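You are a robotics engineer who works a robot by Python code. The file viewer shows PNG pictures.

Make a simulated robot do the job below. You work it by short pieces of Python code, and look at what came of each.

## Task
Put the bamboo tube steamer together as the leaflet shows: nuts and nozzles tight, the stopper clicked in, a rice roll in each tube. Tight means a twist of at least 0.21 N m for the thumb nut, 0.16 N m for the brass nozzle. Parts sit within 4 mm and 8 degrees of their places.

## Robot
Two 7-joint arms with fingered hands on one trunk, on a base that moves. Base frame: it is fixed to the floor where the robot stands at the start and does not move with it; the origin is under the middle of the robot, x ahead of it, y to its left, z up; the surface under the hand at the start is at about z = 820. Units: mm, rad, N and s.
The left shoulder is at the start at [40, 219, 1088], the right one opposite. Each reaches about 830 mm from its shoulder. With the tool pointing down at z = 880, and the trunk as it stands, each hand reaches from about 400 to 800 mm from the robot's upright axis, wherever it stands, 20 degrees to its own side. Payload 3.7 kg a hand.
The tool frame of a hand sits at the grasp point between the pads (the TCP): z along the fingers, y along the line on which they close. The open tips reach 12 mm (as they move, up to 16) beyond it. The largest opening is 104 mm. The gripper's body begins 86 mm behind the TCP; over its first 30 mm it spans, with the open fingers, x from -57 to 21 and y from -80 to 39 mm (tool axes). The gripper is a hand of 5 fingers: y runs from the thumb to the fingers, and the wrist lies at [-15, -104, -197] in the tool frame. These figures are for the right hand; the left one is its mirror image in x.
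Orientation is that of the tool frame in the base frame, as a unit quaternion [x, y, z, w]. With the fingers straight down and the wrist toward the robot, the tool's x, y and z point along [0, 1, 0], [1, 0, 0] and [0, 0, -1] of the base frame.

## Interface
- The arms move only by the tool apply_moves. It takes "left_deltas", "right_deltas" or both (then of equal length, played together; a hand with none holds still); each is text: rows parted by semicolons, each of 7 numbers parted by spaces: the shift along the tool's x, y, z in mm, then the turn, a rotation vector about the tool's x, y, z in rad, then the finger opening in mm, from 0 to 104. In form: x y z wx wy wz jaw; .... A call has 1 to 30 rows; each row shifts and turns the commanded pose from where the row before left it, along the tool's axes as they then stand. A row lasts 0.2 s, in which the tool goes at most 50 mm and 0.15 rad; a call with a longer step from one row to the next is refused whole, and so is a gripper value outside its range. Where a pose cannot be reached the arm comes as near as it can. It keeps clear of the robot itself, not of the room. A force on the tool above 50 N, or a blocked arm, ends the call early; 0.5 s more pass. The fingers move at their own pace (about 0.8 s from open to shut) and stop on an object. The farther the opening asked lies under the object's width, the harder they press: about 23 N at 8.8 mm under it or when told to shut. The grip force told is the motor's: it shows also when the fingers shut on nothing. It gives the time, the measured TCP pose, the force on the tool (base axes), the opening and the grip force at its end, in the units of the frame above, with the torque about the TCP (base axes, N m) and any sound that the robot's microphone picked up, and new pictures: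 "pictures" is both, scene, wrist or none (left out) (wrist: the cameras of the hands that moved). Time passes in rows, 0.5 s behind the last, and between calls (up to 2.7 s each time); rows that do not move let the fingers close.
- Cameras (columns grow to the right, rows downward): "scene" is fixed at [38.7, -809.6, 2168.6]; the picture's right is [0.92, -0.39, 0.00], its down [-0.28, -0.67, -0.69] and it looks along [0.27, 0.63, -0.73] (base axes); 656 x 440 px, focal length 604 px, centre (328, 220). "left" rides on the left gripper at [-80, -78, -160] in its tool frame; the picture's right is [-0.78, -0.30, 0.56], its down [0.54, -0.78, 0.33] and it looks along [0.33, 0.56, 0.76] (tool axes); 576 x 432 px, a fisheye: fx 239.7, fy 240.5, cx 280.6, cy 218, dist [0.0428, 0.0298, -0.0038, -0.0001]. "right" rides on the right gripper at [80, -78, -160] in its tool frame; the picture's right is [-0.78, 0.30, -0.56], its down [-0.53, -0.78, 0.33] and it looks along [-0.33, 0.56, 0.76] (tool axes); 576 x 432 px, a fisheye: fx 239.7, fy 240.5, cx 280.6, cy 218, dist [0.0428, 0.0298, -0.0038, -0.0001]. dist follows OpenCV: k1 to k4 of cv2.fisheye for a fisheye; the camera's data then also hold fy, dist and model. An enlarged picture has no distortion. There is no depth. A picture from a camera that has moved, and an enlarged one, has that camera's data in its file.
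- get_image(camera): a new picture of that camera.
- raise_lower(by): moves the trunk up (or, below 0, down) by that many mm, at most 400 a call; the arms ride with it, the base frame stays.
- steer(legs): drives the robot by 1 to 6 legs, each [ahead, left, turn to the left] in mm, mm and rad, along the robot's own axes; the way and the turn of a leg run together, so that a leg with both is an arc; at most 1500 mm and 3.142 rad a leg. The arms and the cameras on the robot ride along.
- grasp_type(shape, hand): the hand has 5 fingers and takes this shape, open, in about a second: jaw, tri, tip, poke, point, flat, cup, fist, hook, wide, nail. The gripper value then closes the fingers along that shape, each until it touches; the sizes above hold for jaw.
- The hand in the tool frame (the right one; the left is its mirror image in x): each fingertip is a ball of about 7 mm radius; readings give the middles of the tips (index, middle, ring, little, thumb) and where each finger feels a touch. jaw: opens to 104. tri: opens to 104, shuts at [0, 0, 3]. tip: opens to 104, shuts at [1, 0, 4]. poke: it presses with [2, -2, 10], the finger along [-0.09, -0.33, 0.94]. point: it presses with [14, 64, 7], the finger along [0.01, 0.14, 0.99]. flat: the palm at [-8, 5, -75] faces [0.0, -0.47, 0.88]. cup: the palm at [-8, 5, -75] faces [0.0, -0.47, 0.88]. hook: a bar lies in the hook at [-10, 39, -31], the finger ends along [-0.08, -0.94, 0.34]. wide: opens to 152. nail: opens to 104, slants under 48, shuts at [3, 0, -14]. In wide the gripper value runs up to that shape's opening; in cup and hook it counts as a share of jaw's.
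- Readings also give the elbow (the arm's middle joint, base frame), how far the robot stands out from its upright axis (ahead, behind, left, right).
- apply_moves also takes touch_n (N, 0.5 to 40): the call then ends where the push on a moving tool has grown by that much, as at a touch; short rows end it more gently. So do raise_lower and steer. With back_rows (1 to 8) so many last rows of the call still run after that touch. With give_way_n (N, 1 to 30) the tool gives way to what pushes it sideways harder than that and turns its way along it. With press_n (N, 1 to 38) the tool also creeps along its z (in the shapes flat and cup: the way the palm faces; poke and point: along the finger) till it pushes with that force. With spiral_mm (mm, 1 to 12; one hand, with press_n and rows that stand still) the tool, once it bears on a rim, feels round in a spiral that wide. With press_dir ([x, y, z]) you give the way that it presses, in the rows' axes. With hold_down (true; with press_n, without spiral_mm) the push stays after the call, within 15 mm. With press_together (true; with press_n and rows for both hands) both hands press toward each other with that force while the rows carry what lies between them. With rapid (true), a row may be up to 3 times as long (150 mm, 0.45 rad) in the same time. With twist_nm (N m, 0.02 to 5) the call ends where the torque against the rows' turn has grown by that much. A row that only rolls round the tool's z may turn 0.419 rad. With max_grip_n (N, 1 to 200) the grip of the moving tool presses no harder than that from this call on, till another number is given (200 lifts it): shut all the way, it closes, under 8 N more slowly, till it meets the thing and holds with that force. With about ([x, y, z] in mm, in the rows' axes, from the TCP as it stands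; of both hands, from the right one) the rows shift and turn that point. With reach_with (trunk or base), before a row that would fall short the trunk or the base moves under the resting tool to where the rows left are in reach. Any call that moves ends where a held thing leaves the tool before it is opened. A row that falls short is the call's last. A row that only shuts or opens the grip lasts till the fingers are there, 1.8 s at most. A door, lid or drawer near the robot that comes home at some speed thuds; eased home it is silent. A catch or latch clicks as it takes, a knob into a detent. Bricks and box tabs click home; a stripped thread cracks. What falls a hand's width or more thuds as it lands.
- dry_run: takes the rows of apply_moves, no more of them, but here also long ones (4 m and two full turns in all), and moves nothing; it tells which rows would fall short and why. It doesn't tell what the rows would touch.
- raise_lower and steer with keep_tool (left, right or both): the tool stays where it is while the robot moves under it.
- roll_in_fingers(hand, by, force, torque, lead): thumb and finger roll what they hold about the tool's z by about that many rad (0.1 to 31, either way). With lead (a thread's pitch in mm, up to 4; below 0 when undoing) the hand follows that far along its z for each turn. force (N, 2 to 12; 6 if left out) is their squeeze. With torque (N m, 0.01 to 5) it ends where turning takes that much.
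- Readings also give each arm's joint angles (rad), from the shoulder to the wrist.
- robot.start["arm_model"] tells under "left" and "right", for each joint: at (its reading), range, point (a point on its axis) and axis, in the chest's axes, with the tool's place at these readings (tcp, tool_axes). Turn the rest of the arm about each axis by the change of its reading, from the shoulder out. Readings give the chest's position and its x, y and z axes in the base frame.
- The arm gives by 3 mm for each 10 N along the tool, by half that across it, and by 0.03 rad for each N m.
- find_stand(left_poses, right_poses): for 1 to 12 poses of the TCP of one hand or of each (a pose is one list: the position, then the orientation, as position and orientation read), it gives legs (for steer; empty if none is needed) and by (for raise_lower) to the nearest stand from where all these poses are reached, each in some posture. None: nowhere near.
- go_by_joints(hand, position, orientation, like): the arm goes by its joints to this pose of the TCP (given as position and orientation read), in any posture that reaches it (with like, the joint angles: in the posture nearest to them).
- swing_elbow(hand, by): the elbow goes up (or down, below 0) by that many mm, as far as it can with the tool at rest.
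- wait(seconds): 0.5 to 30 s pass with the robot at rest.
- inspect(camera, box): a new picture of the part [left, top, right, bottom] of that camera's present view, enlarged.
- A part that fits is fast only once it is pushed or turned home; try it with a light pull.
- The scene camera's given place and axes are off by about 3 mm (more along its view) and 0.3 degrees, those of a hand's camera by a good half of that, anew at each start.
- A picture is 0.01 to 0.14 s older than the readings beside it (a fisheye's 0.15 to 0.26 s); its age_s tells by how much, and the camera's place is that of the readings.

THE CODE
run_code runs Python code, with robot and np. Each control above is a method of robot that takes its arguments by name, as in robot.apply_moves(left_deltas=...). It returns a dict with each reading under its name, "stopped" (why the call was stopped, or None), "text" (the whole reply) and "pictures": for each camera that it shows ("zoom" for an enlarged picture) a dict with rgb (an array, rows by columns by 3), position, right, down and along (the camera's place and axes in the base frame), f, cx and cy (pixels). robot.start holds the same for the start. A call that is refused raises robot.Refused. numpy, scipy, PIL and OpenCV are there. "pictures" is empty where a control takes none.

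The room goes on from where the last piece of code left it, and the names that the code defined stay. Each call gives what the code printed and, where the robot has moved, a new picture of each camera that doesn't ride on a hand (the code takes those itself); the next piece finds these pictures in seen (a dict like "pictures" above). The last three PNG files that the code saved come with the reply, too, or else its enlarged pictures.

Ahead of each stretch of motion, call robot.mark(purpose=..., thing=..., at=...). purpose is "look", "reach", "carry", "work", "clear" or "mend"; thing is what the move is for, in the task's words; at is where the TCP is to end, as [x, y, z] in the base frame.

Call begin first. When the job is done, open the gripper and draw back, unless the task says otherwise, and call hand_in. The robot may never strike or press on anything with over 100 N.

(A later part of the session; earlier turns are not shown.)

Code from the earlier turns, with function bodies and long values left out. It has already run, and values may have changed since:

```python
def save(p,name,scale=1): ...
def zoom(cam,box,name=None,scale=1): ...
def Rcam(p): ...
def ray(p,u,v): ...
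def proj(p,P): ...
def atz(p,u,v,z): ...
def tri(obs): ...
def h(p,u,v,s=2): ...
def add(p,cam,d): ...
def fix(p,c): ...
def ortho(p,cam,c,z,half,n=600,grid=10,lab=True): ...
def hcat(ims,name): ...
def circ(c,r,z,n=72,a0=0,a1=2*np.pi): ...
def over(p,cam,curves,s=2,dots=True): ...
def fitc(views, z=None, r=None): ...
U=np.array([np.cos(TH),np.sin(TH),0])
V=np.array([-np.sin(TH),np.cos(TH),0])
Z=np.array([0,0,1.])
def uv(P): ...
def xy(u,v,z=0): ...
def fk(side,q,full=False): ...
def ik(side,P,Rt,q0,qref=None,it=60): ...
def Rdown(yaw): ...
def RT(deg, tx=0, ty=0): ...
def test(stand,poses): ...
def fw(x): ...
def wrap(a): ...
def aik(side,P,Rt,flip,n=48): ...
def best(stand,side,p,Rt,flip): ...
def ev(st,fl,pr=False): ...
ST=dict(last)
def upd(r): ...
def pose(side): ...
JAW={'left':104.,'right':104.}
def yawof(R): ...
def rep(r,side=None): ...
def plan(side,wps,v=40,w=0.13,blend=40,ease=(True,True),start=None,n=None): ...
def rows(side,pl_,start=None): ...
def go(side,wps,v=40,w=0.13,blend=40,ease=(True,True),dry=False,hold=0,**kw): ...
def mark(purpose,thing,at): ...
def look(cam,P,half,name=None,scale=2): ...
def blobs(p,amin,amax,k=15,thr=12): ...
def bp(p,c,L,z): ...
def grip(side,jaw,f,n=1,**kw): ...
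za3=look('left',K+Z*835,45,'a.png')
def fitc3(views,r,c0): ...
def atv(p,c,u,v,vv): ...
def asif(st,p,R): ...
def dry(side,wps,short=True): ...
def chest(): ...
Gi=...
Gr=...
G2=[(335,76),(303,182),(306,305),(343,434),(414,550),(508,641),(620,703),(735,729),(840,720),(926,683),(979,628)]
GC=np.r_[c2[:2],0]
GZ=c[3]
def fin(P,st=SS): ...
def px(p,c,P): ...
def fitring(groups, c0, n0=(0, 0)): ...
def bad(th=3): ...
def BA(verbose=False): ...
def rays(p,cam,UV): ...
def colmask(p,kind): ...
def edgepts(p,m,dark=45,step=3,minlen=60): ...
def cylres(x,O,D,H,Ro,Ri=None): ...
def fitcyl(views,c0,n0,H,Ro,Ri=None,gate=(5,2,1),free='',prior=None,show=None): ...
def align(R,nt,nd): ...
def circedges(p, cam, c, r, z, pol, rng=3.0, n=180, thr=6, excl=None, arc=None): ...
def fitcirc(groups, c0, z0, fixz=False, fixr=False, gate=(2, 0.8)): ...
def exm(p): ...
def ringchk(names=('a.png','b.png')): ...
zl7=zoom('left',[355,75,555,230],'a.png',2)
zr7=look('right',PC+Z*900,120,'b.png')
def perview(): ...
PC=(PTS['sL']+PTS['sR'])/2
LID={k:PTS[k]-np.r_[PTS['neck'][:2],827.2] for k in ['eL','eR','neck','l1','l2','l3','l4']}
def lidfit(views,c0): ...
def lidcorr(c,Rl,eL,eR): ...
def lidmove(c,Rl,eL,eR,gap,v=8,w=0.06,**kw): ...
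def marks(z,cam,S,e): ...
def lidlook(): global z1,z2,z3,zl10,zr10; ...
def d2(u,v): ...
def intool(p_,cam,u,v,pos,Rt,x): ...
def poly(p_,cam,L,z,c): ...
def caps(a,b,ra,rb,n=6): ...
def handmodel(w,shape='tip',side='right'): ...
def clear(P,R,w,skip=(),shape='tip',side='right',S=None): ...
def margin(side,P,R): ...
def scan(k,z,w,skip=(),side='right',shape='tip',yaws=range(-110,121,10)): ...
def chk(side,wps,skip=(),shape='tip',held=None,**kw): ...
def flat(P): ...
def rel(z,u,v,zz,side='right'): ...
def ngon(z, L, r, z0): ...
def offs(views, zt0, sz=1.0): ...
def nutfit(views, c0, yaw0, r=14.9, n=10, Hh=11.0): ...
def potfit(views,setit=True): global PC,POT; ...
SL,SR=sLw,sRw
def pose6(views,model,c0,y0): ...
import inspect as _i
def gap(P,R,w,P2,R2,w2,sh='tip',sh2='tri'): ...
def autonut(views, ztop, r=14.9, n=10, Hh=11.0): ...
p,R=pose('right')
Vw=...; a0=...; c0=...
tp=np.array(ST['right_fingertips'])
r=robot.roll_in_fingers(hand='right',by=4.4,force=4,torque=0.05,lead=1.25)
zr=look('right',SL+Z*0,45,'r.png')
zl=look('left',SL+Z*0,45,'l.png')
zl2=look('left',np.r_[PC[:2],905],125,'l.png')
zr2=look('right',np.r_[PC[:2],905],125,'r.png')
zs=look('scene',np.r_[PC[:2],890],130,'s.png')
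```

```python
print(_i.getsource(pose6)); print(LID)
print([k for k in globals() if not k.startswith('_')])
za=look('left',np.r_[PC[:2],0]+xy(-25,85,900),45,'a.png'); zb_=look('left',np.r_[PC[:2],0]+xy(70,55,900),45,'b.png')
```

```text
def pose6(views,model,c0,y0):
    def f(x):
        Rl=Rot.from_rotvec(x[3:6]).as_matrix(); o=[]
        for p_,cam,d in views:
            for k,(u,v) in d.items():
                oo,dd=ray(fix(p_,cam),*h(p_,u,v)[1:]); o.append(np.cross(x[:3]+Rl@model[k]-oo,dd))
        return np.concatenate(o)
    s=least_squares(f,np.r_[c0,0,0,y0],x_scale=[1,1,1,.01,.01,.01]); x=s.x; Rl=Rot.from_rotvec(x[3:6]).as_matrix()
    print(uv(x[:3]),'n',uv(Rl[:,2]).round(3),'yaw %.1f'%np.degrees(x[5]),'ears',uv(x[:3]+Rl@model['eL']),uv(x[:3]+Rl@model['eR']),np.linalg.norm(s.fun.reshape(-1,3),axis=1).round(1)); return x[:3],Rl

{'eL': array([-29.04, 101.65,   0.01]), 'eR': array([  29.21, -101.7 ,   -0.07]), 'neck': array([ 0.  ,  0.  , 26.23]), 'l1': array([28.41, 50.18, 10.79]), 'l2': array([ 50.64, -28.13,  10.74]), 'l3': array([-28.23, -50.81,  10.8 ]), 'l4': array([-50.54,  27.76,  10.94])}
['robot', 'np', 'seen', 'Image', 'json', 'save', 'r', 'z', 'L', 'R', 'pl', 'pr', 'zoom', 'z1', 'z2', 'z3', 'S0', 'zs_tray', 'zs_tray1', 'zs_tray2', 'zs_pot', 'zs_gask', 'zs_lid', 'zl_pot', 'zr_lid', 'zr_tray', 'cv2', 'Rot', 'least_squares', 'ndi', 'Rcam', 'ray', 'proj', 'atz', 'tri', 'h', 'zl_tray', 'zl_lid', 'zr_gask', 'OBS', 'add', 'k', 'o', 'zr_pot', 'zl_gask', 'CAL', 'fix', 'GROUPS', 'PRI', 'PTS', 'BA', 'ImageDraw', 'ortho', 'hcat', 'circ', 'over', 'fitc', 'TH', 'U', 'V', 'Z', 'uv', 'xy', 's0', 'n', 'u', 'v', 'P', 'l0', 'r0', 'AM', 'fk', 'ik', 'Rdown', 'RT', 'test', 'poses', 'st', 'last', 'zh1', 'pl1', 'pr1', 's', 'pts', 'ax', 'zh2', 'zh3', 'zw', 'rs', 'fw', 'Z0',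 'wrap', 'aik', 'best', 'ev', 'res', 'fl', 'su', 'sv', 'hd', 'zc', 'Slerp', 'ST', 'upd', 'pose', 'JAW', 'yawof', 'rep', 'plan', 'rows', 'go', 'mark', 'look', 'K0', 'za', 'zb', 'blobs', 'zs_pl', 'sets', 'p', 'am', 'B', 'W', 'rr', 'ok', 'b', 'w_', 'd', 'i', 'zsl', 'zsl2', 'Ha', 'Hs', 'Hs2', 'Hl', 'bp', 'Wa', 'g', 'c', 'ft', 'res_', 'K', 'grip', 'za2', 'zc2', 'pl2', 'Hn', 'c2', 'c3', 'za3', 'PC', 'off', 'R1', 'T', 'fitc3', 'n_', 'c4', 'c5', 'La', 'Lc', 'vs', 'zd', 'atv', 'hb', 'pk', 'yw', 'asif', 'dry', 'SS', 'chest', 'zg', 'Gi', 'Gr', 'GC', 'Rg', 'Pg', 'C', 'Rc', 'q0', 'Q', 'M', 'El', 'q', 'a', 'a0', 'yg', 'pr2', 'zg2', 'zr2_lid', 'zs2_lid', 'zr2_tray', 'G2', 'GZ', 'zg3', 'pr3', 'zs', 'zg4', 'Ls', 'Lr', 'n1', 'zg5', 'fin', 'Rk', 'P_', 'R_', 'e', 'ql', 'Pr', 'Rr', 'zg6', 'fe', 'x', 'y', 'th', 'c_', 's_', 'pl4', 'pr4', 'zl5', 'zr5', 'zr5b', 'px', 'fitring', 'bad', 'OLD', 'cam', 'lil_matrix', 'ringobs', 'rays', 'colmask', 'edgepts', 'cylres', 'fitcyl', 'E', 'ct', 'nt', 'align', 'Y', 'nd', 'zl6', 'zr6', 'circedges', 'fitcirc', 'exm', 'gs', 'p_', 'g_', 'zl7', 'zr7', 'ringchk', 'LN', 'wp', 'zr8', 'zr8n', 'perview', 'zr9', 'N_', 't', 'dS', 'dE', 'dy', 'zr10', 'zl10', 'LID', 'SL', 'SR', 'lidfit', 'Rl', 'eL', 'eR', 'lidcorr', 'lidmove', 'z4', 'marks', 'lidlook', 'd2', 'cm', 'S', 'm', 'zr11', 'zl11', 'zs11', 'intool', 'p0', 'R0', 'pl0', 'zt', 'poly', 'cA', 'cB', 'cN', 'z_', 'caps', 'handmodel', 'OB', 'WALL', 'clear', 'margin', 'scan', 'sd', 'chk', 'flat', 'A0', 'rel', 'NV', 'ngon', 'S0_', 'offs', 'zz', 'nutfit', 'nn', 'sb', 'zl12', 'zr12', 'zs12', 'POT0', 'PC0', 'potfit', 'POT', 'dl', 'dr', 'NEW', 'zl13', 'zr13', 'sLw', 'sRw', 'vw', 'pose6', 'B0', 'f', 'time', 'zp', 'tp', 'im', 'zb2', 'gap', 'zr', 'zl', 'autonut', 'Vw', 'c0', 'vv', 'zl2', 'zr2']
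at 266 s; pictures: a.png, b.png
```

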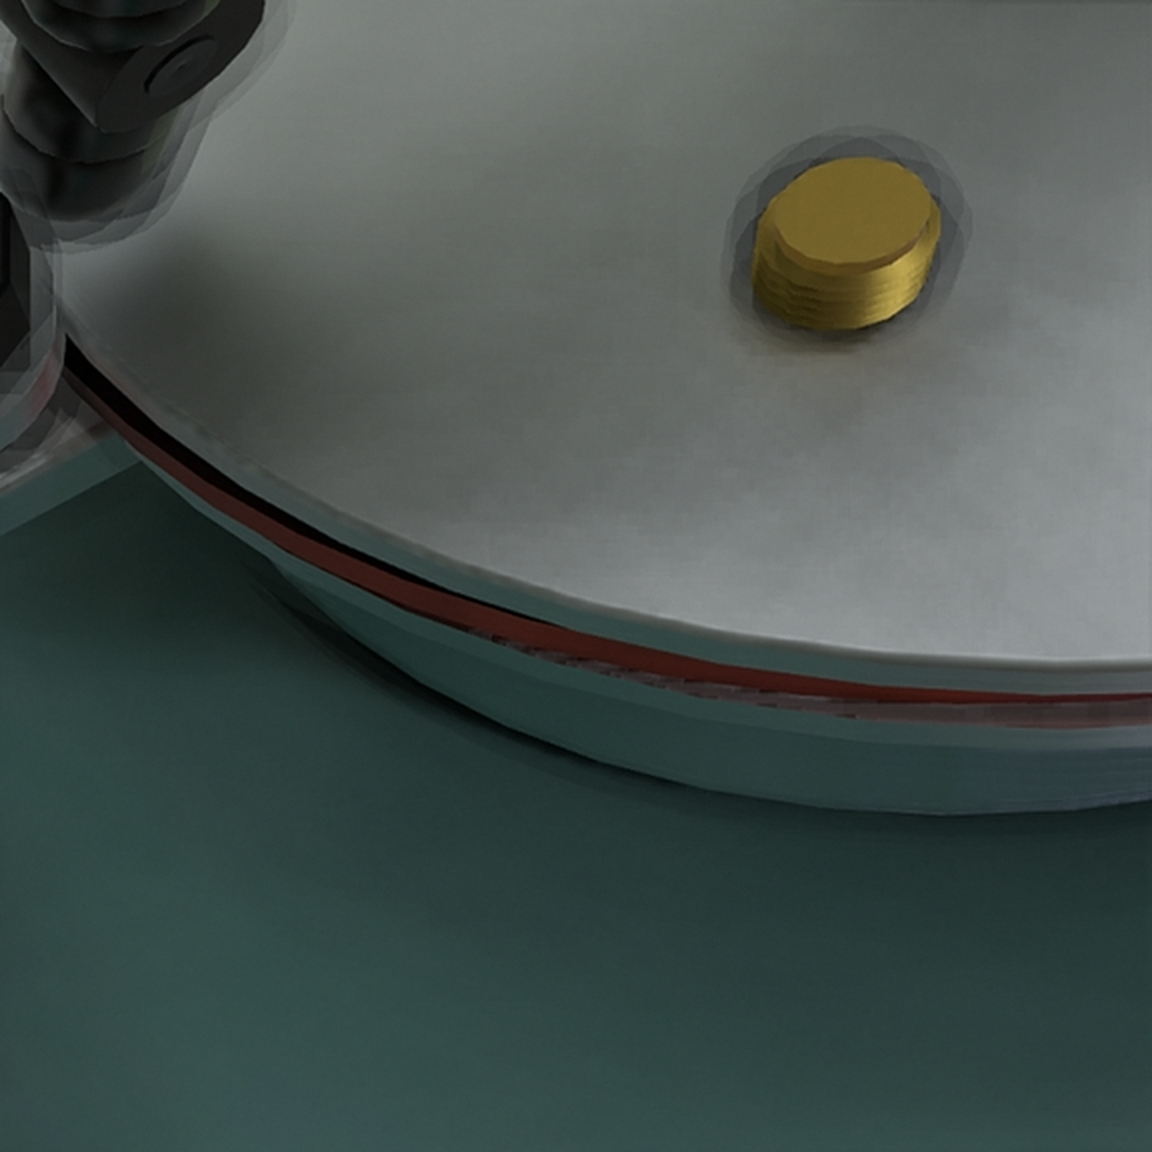

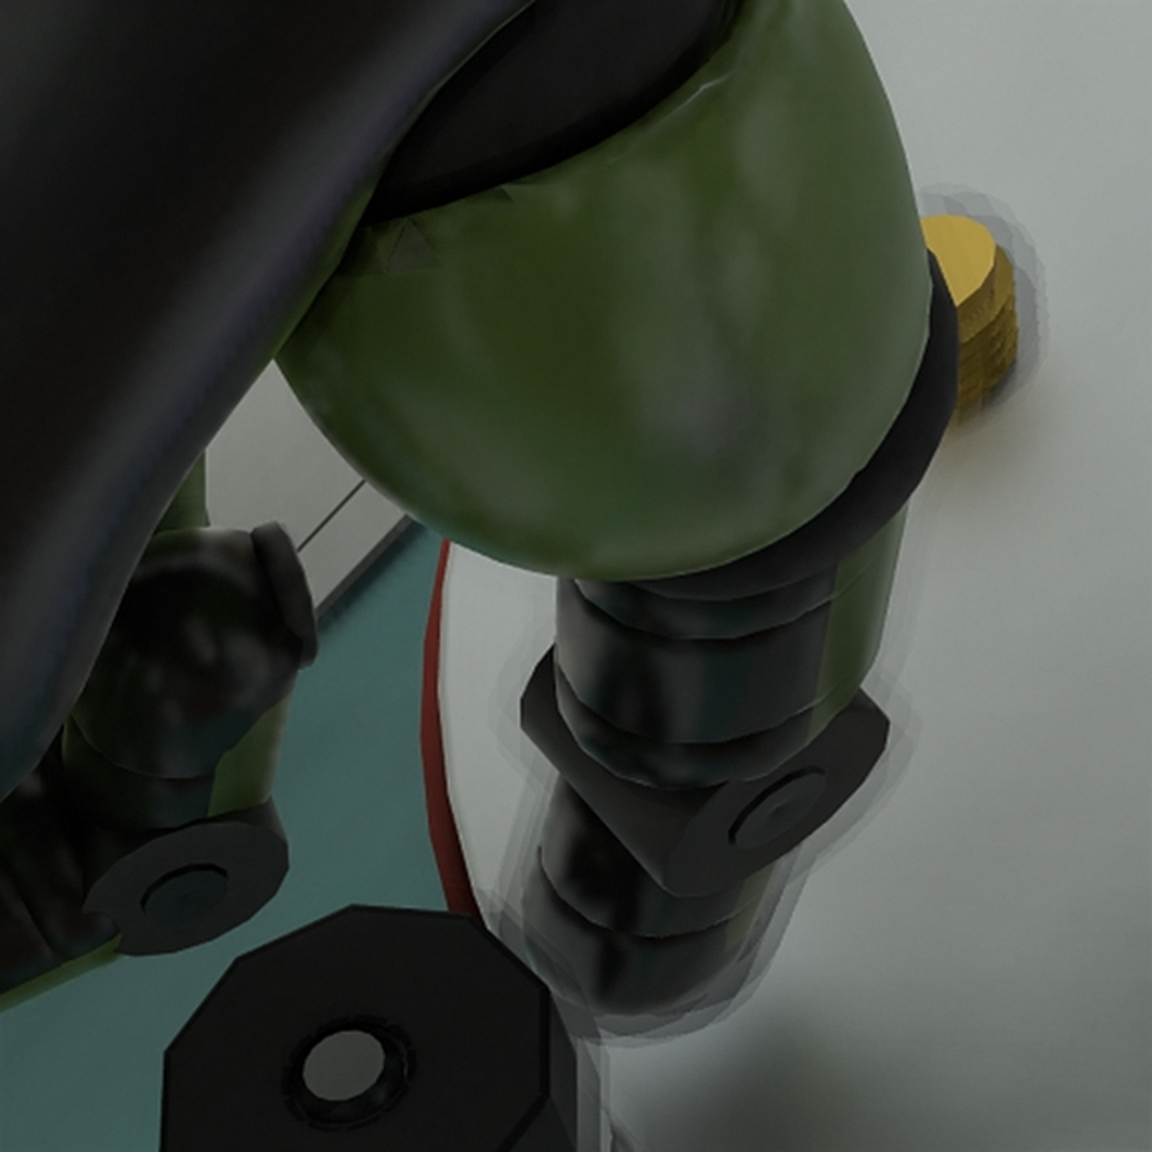

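```python
print(Gi,Gr,GC,GZ,G2)
vw=[(zl2,'left',{'l2':(583,706),'l3':(802,817),'l4':(502,970),'neck':(554,800)}),(zr2,'right',{'l1':(854,471),'l2':(790,890),'l3':(397,932),'l4':(592,403),'neck':(715,668)}),(zs,'scene',{'l1':(742,245),'l2':(824,422),'neck':(643,326)})]
cL,Rl=pose6(vw,LID,np.r_[PC[:2],909],-0.3)
print('pot centre',uv(PC), 'stud L now',uv(atz(fix(zl,'left'),*h(zl,508,614)[1:],929.3)),uv(atz(fix(zr,'right'),*h(zr,572,547)[1:],929.3)))
def polar(z_,L,zz,c):
    W=np.array([atz(fix(z_,z_['cam']),*h(z_,u,v)[1:],zz) for u,v in L]); d=W-np.r_[c[:2],zz]; return np.c_[np.hypot(d[:,0],d[:,1]),np.degrees(np.arctan2(d@V,d@U))].round(1).tolist()
for zz in (900,904): print('far gasket edge',zz,polar(zb_,[(444,545),(428,620),(420,720),(428,820),(446,905)],zz,PC))
print('far lid edge',polar(zb_,[(449,545),(440,620),(437,700),(448,800),(474,905)],912,PC))
for zz in (900,901): print('near gasket bottom',zz,polar(za,[(140,452),(290,552),(400,606),(550,645),(700,680),(850,700),(1000,703),(1140,699)],zz,PC))
print('near flange top edge',polar(za,[(140,455),(290,555),(400,610),(550,660),(700,697),(850,720),(1000,728),(1140,726)],900,PC))
print('near gasket top',polar(za,[(140,430),(290,530),(400,580),(550,622)],904,PC))
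print('near lid top edge',polar(za,[(140,395),(290,490),(400,540),(550,595),(700,630),(850,652),(1000,662),(1140,660)],912,PC))
```

```text
[(609, 168), (523, 191), (447, 230), (385, 282), (703, 167), (796, 184), (880, 220), (950, 271), (1003, 335), (1036, 407), (1045, 487), (1030, 565), (993, 635), (933, 691), (858, 731), (768, 752), (670, 751), (580, 735)] [(502, 162), (410, 191), (329, 245), (263, 322), (222, 415), (210, 524), (229, 637), (276, 742), (350, 833), (445, 900), (552, 938), (660, 943), (760, 921), (845, 876), (910, 808), (955, 726), (976, 635), (977, 541), (955, 448), (913, 361), (852, 287), (778, 224), (693, 181), (600, 160)] [569.44   3.42   0.  ] 827.5820065995281 [(335, 76), (303, 182), (306, 305), (343, 434), (414, 550), (508, 641), (620, 703), (735, 729), (840, 720), (926, 683), (979, 628)]
[525.87 414.22 909.75] n [ 0.   -0.01  1.  ] yaw -18.1 ears [557.81 515.   910.62] [494.05 313.31 908.83] [0.9 1.  1.3 0.8 1.1 1.  0.7 0.8 1.4 0.6 0.3 0.2]
pot centre [527.34 414.62   0.  ] stud L now [560.58 515.75 929.3 ] [558.88 515.63 929.3 ]
far gasket edge 900 [[97.0, 31.9], [96.9, 36.6], [96.5, 43.0], [96.0, 49.4], [95.6, 54.9]]
far gasket edge 904 [[95.4, 33.7], [95.5, 38.4], [95.5, 44.7], [95.3, 51.1], [95.2, 56.6]]
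far lid edge [[92.1, 37.5], [92.2, 42.3], [92.3, 47.4], [92.4, 53.8], [92.7, 60.6]]
near gasket bottom 900 [[94.5, 84.1], [94.1, 95.3], [94.1, 102.0], [92.8, 109.7], [92.7, 116.8], [92.5, 123.2], [91.9, 129.1], [91.6, 134.4]]
near gasket bottom 901 [[94.6, 84.4], [94.4, 95.5], [94.4, 102.2], [93.1, 109.8], [93.0, 116.8], [92.9, 123.2], [92.2, 129.1], [91.9, 134.3]]
near flange top edge [[94.7, 84.3], [94.3, 95.4], [94.5, 102.2], [94.2, 110.0], [94.3, 117.0], [94.3, 123.3], [94.1, 129.1], [93.9, 134.3]]
near gasket top [[93.6, 84.0], [93.3, 95.2], [93.0, 101.8], [92.0, 109.5]]
near lid top edge [[92.7, 84.4], [92.2, 95.2], [92.0, 101.8], [92.4, 109.7], [92.4, 116.5], [92.5, 122.7], [92.6, 128.3], [92.4, 133.3]]
at 266 s; pictures: none, as the robot has not moved
```

```python
r=robot.apply_moves(right_deltas='0.6 -0.3 -3.2 0 0 0 33'); JAW['right']=33; rep(r,'right')
r=robot.roll_in_fingers(hand='right',by=8.2,force=4,torque=0.05,lead=1.25); rep(r,'right'); print(ST['right_fingertips'])
zr=look('right',SL+Z*0,45,'r.png'); zl=look('left',SL+Z*0,45,'l.png')
```

```text
t 266.8 stopped: None
  > right joints allow a turn about the tool's z of: [0.698, -1.047]
  right uvz [559.68 516.21 926.8 ] yaw 65.9 zax [ 0.  0. -1.] F [-0.7   0.09 -0.6 ] T [-0.03 -0.    0.04] w 30.0 g 0.1
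    q [1.318, -0.213, -1.628, 1.396, 0.92, -0.997, 0.71] elbow [ 555.  118. 1139.]
t 297.0 stopped: None
  > fingers rolled: 8.203
  > strokes: 14
  right uvz [559.04 515.76 925.7 ] yaw 65.9 zax [ 0.  0. -1.] F [-0.33  0.3   0.8 ] T [-0.01 -0.01 -0.01] w 28.3 g 0.0
    q [1.314, -0.215, -1.63, 1.395, 0.916, -0.995, 0.71] elbow [ 554.  120. 1141.]
     right_mean force [-0.05, 0.58, 0.07]
[[6.5, 23.4, 4.8], [-7.6, -4.2, -48.2], [-25.3, -6.8, -55.1], [-35.7, -7.7, -61.3], [-8.2, -22.7, 3.4]]
at 297 s; pictures: scene, r.png, l.png
```

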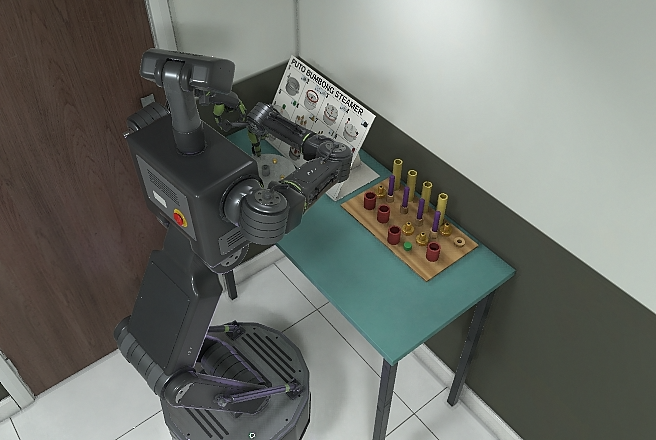

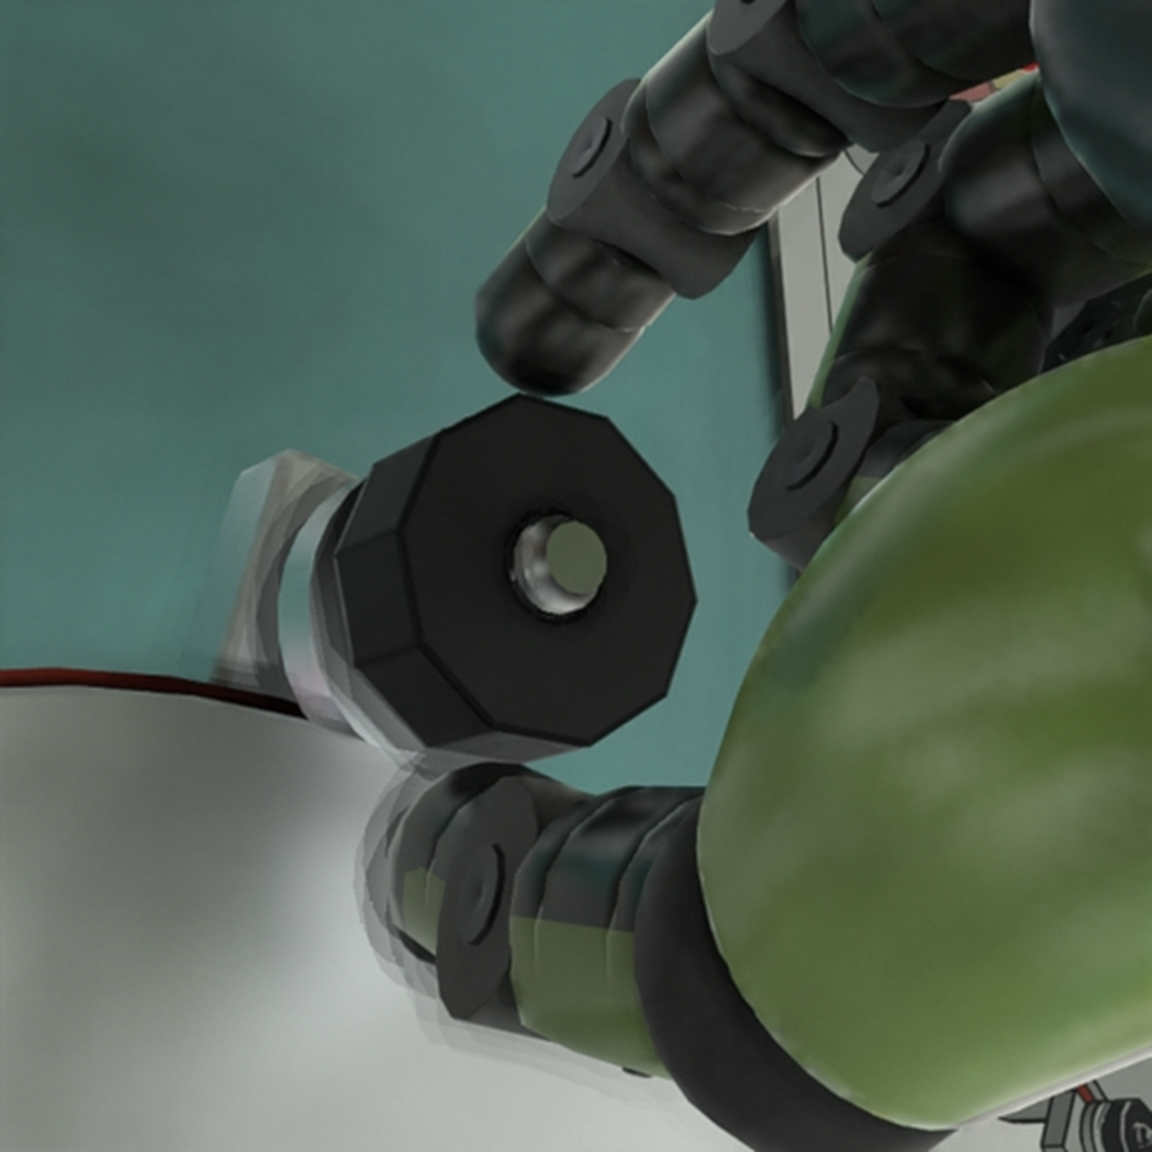

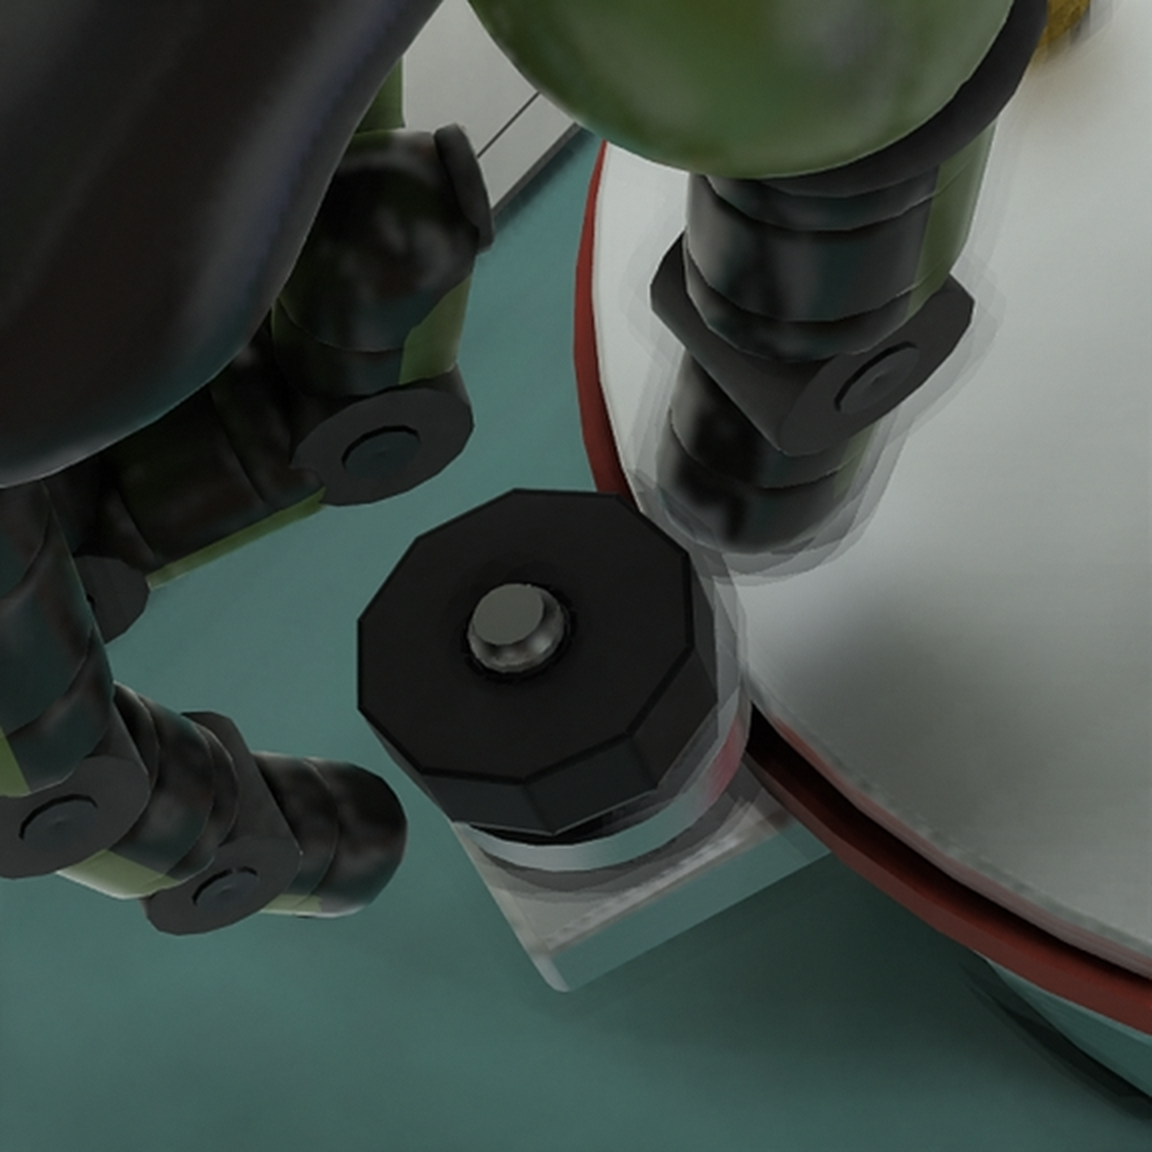

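```python
za=look('left',np.r_[PC[:2],0]+xy(-25,85,900),45,'a.png'); zb_=look('left',np.r_[PC[:2],0]+xy(70,55,900),45)
zl2=look('left',np.r_[PC[:2],905],125,'l.png'); zr2=look('right',np.r_[PC[:2],905],125,'r.png')
```

```text
at 297 s; pictures: a.png, l.png, r.png
```

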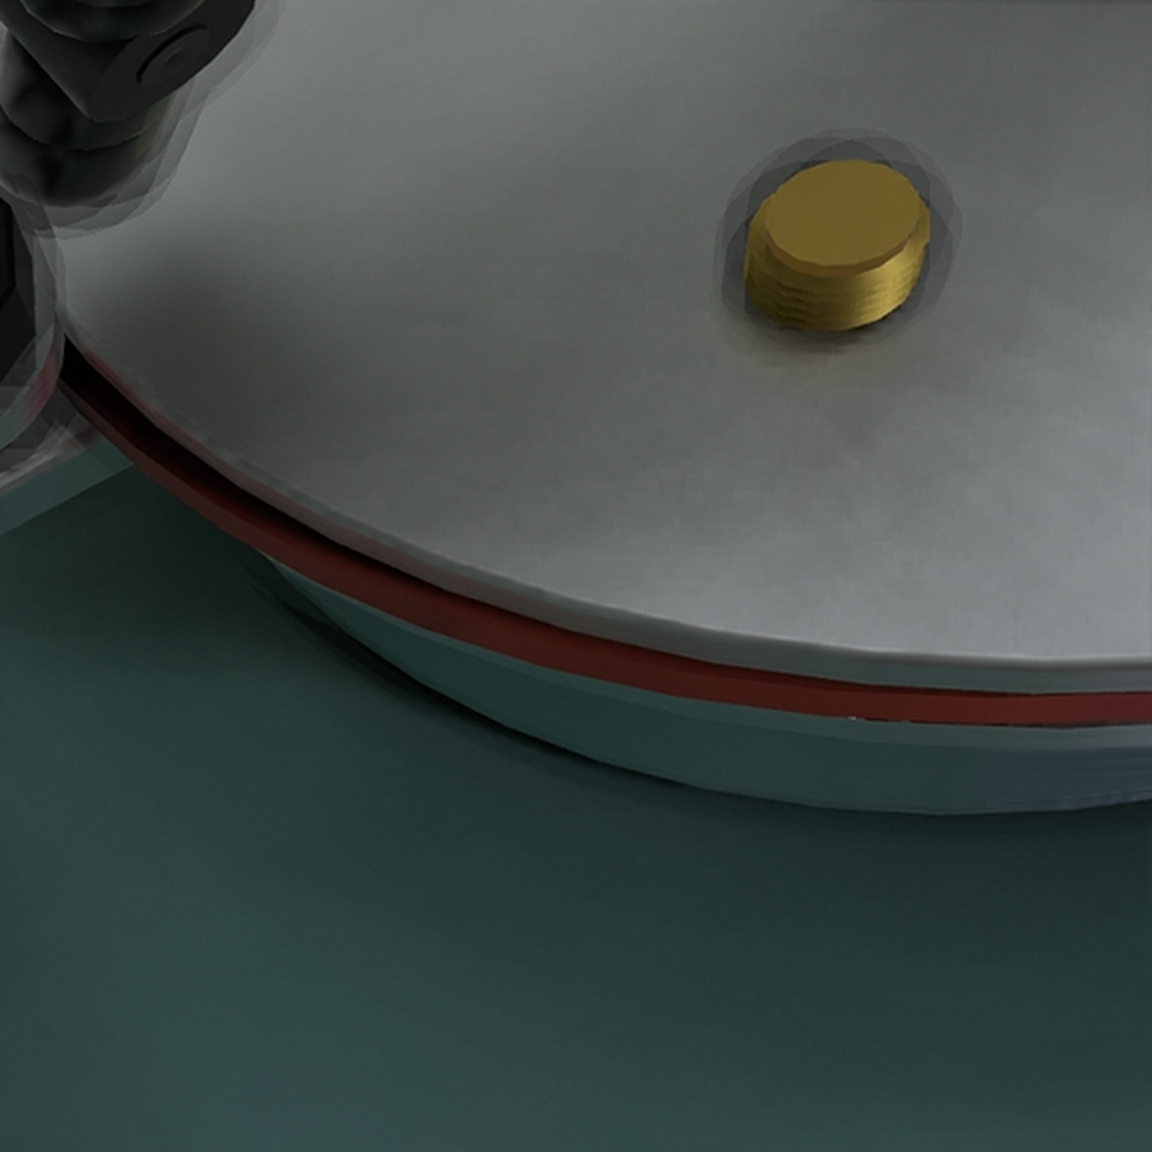

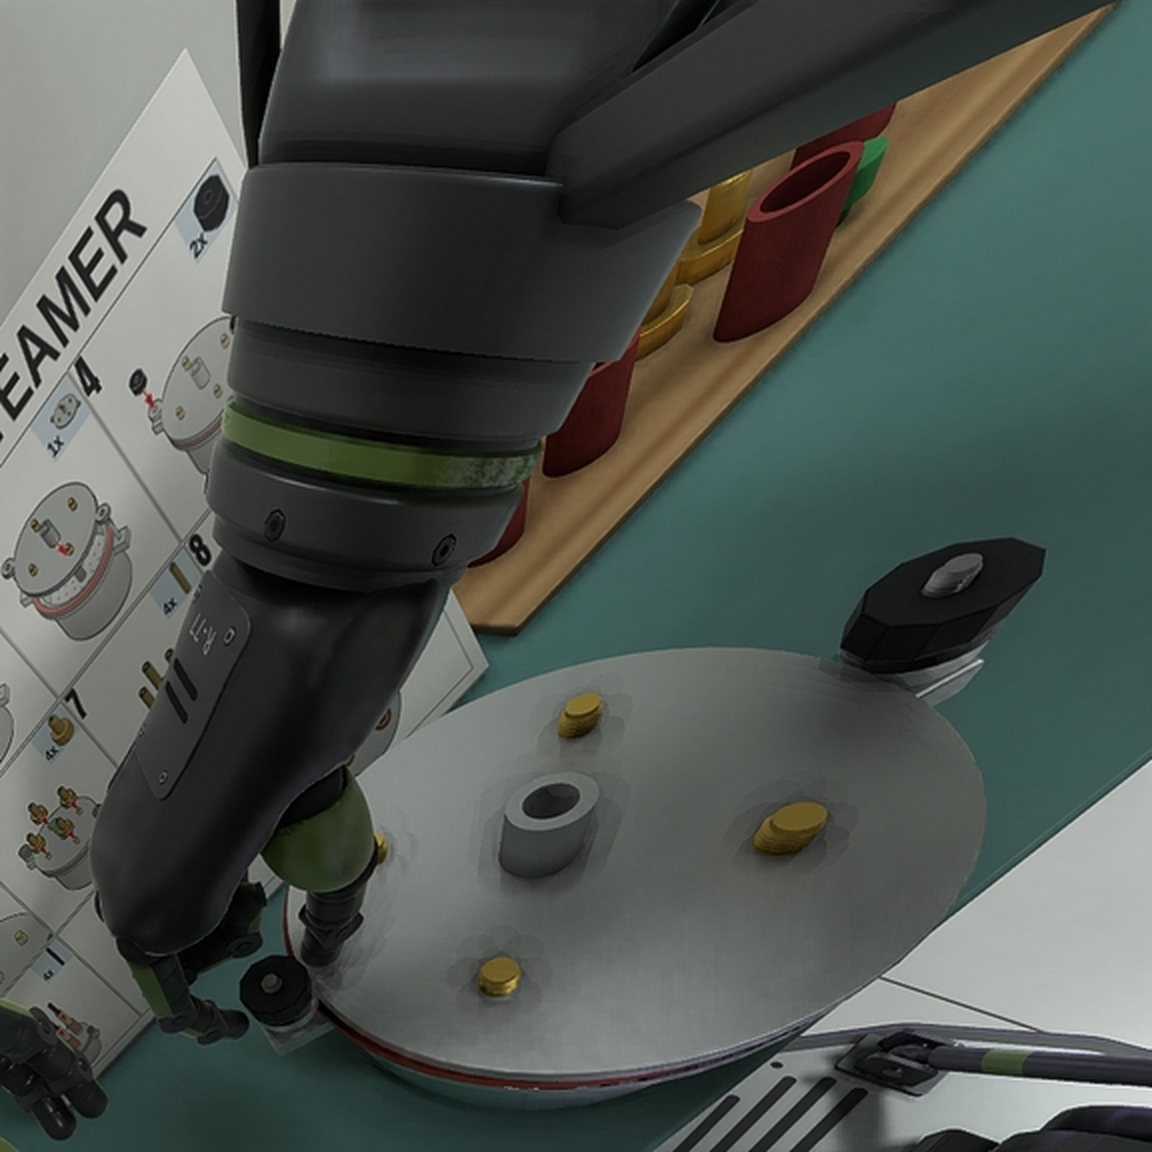

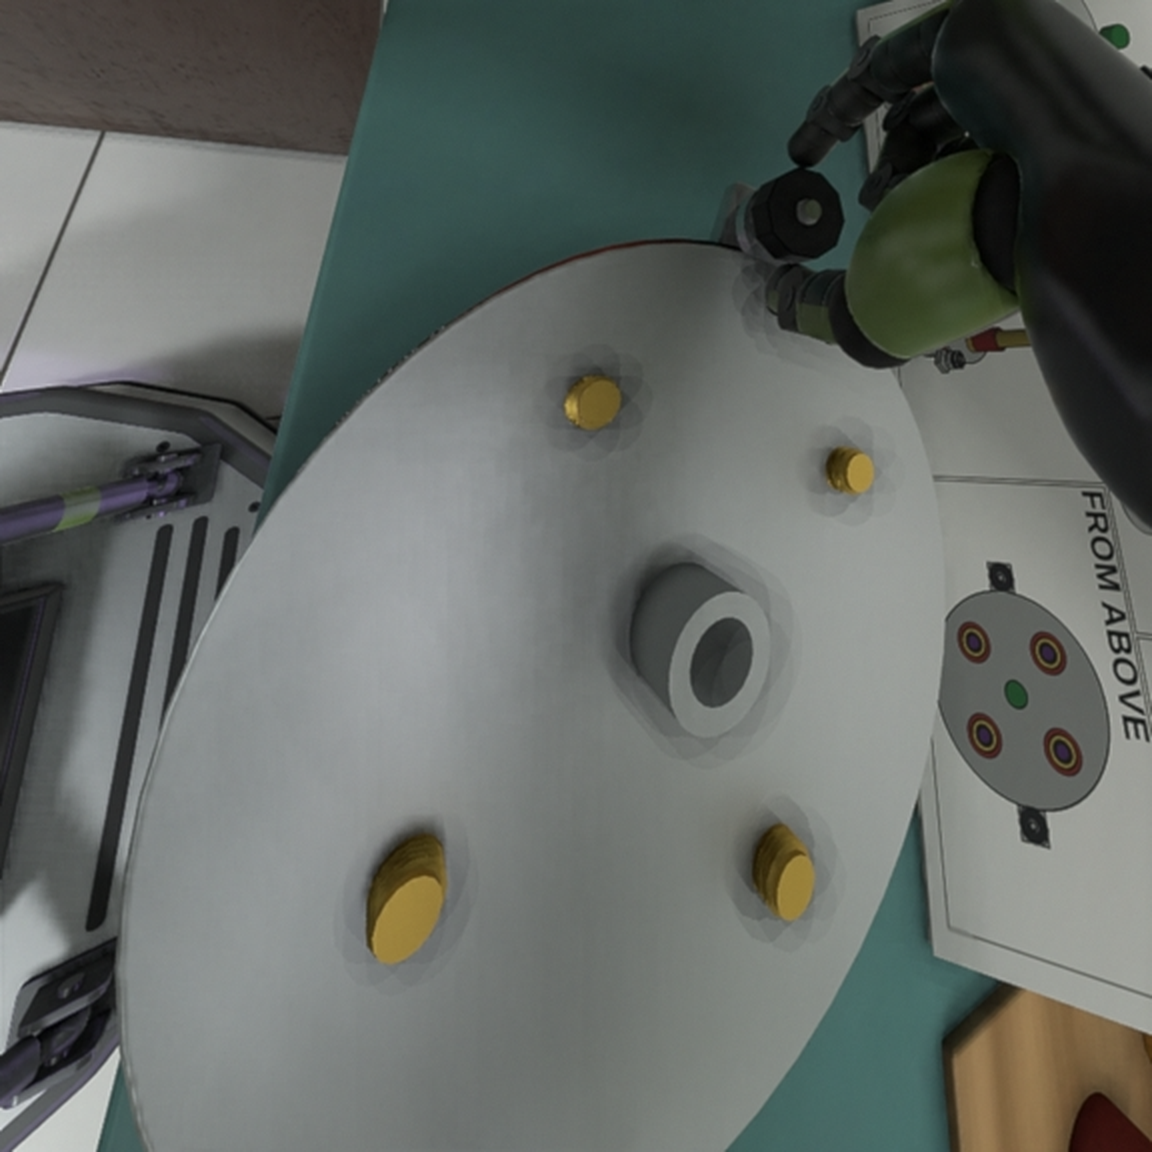

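```python
print('far gasket edge',polar(zl,[(602,150),(580,240),(573,340),(580,420),(598,488)],904,PC))
print('near gasket bottom',polar(za,[(135,465),(265,552),(400,620),(550,672),(700,702),(850,718),(1000,724),(1140,722)],900,PC))
print('right cam gasket edge',polar(zr,[(5,671),(100,670),(200,681),(290,700)],904,PC), 'lid',polar(zr,[(5,688),(100,688),(200,697),(290,715)],910.5,PC))
vw=[(zl2,'left',{'l2':(583,706),'l3':(800,818),'l4':(500,970),'neck':(551,802)}),(zr2,'right',{'l1':(856,471),'l2':(793,885),'l3':(406,918),'l4':(598,402),'neck':(721,662)})]
cL,Rl=pose6(vw,LID,np.r_[PC[:2],909],-0.3)
zn=look('left',SR-Z*12,30,'n.png'); zm=look('left',SL-Z*12,30,'m.png')
hcat([over(z_,'left',[circ(PC+xy(1,0.4,0),93.5,900,360),circ(PC+xy(1,0.4,0),91.6,904,360)],s=1) for z_ in (za,zb_,zm)],'o.png')
```

```text
far gasket edge [[95.2, 32.9], [95.6, 39.3], [95.8, 46.5], [95.8, 52.3], [95.5, 57.4]]
near gasket bottom [[95.8, 84.6], [95.3, 94.2], [95.3, 102.5], [95.3, 110.2], [94.7, 117.0], [94.2, 123.3], [93.8, 129.1], [93.6, 134.3]]
right cam gasket edge [[93.2, 94.2], [93.5, 89.2], [93.6, 83.6], [93.7, 78.4]] lid [[90.9, 95.7], [90.9, 90.8], [90.8, 85.3], [90.8, 80.2]]
[526.98 412.83 907.99] n [0.01 0.01 1.  ] yaw -18.6 ears [559.77 513.33 907.19] [494.3  312.19 908.74] [0.9 0.6 1.  0.5 0.6 0.7 0.9 0.6 1.2]
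at 297 s; pictures: n.png, m.png, o.png
```

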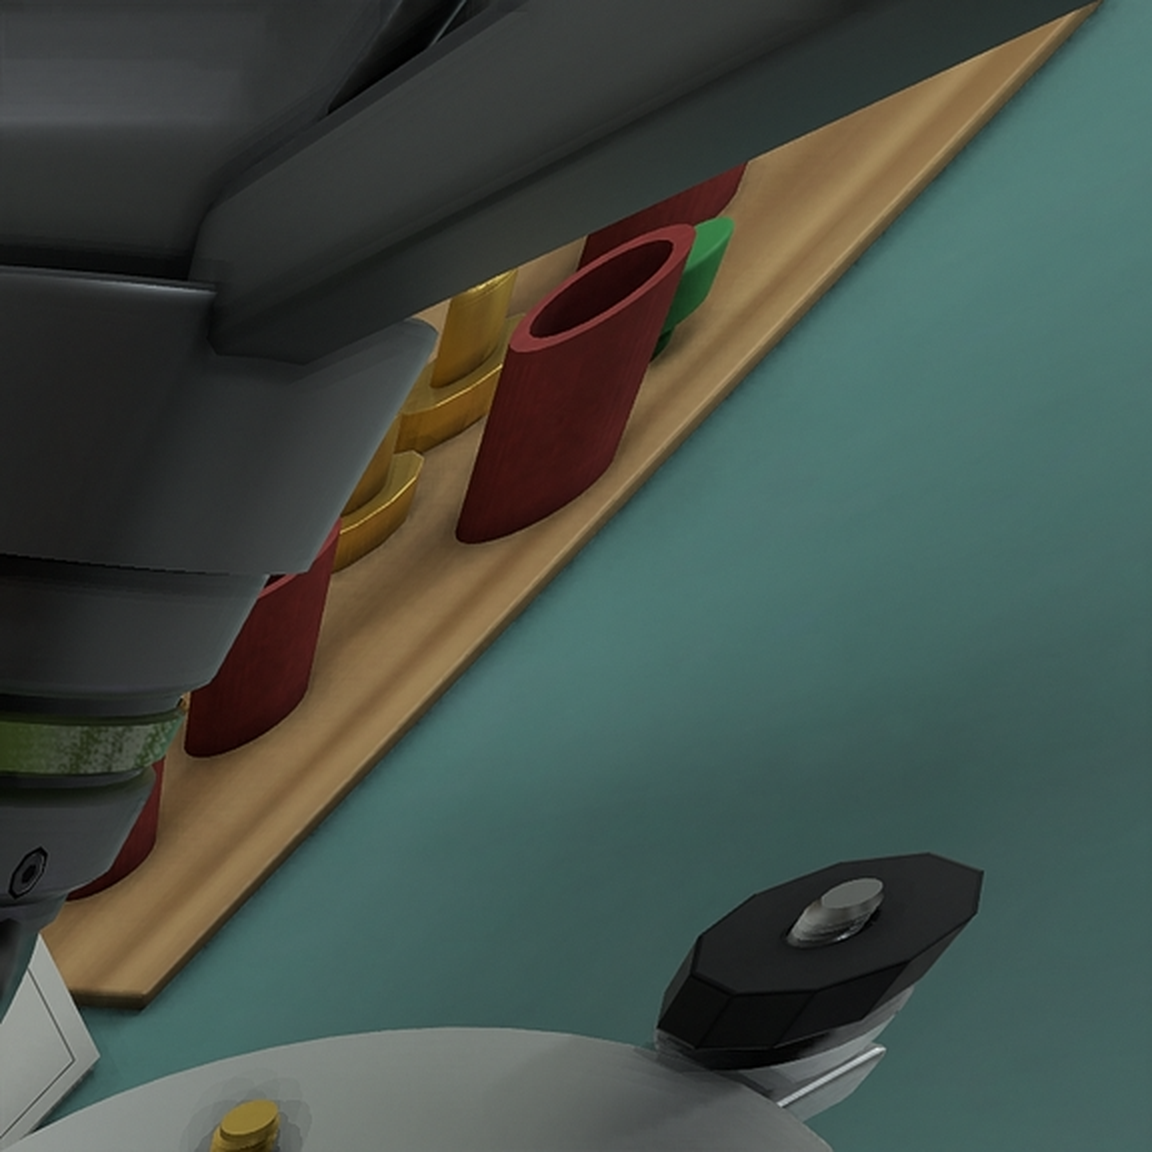

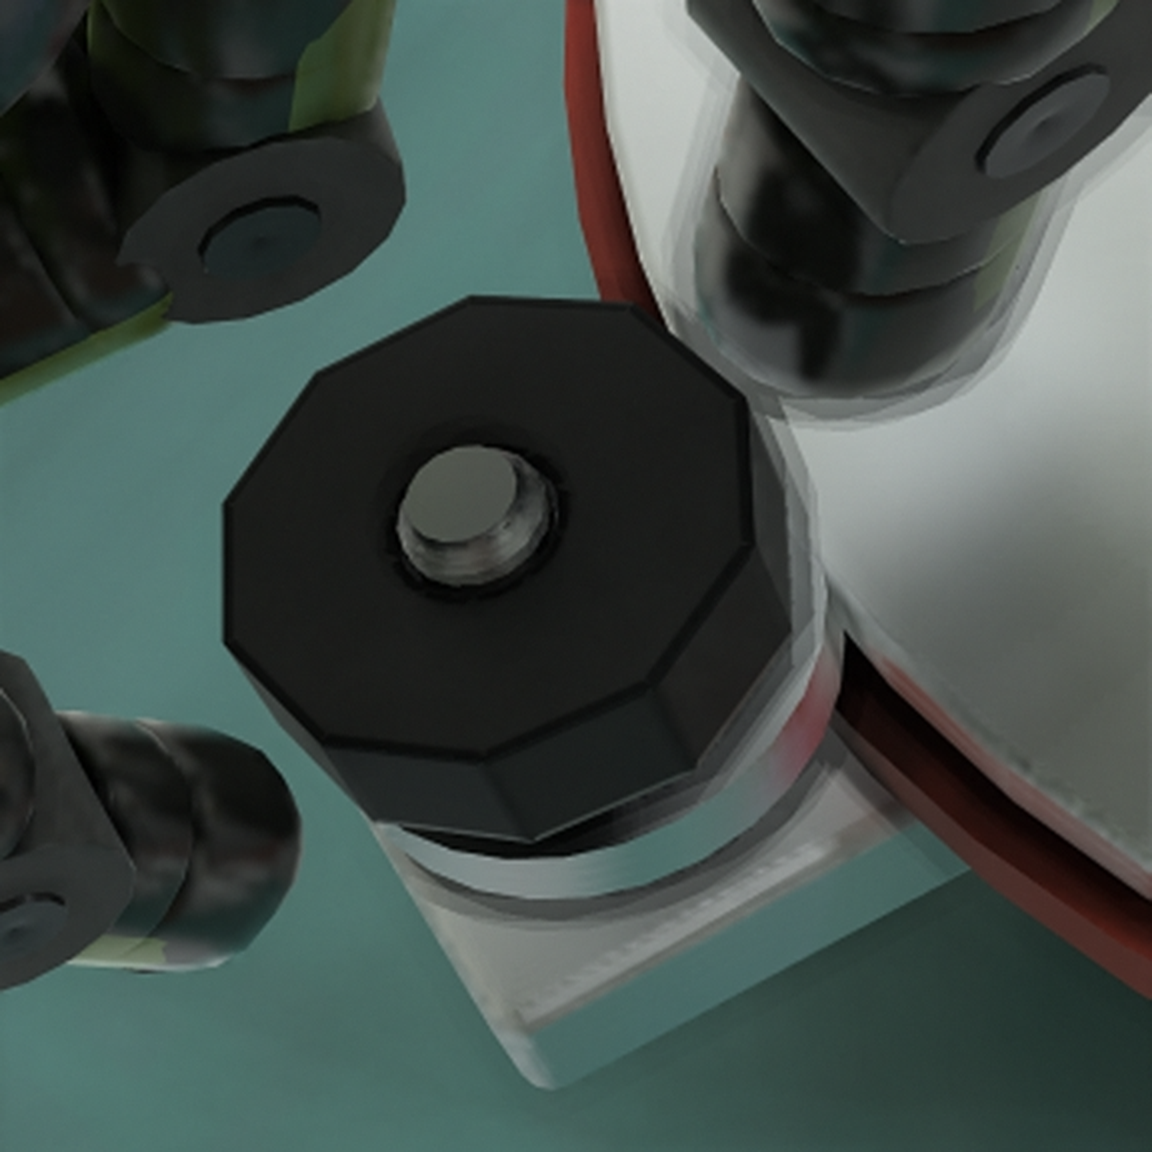

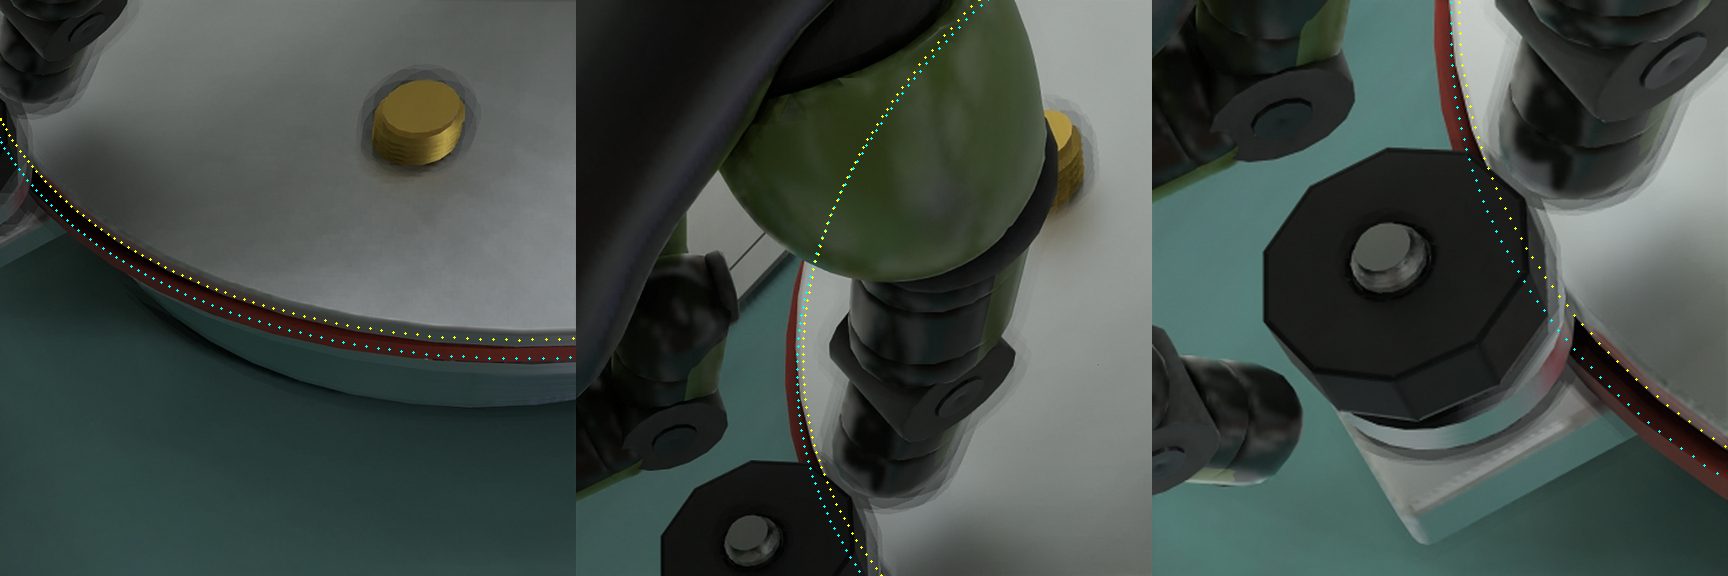

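```python
save(zl7,'a.png',2); save(zr7,'b.png',2); save(za3,'c.png',2)
```

```text
at 297 s; pictures: a.png, b.png, c.png
```

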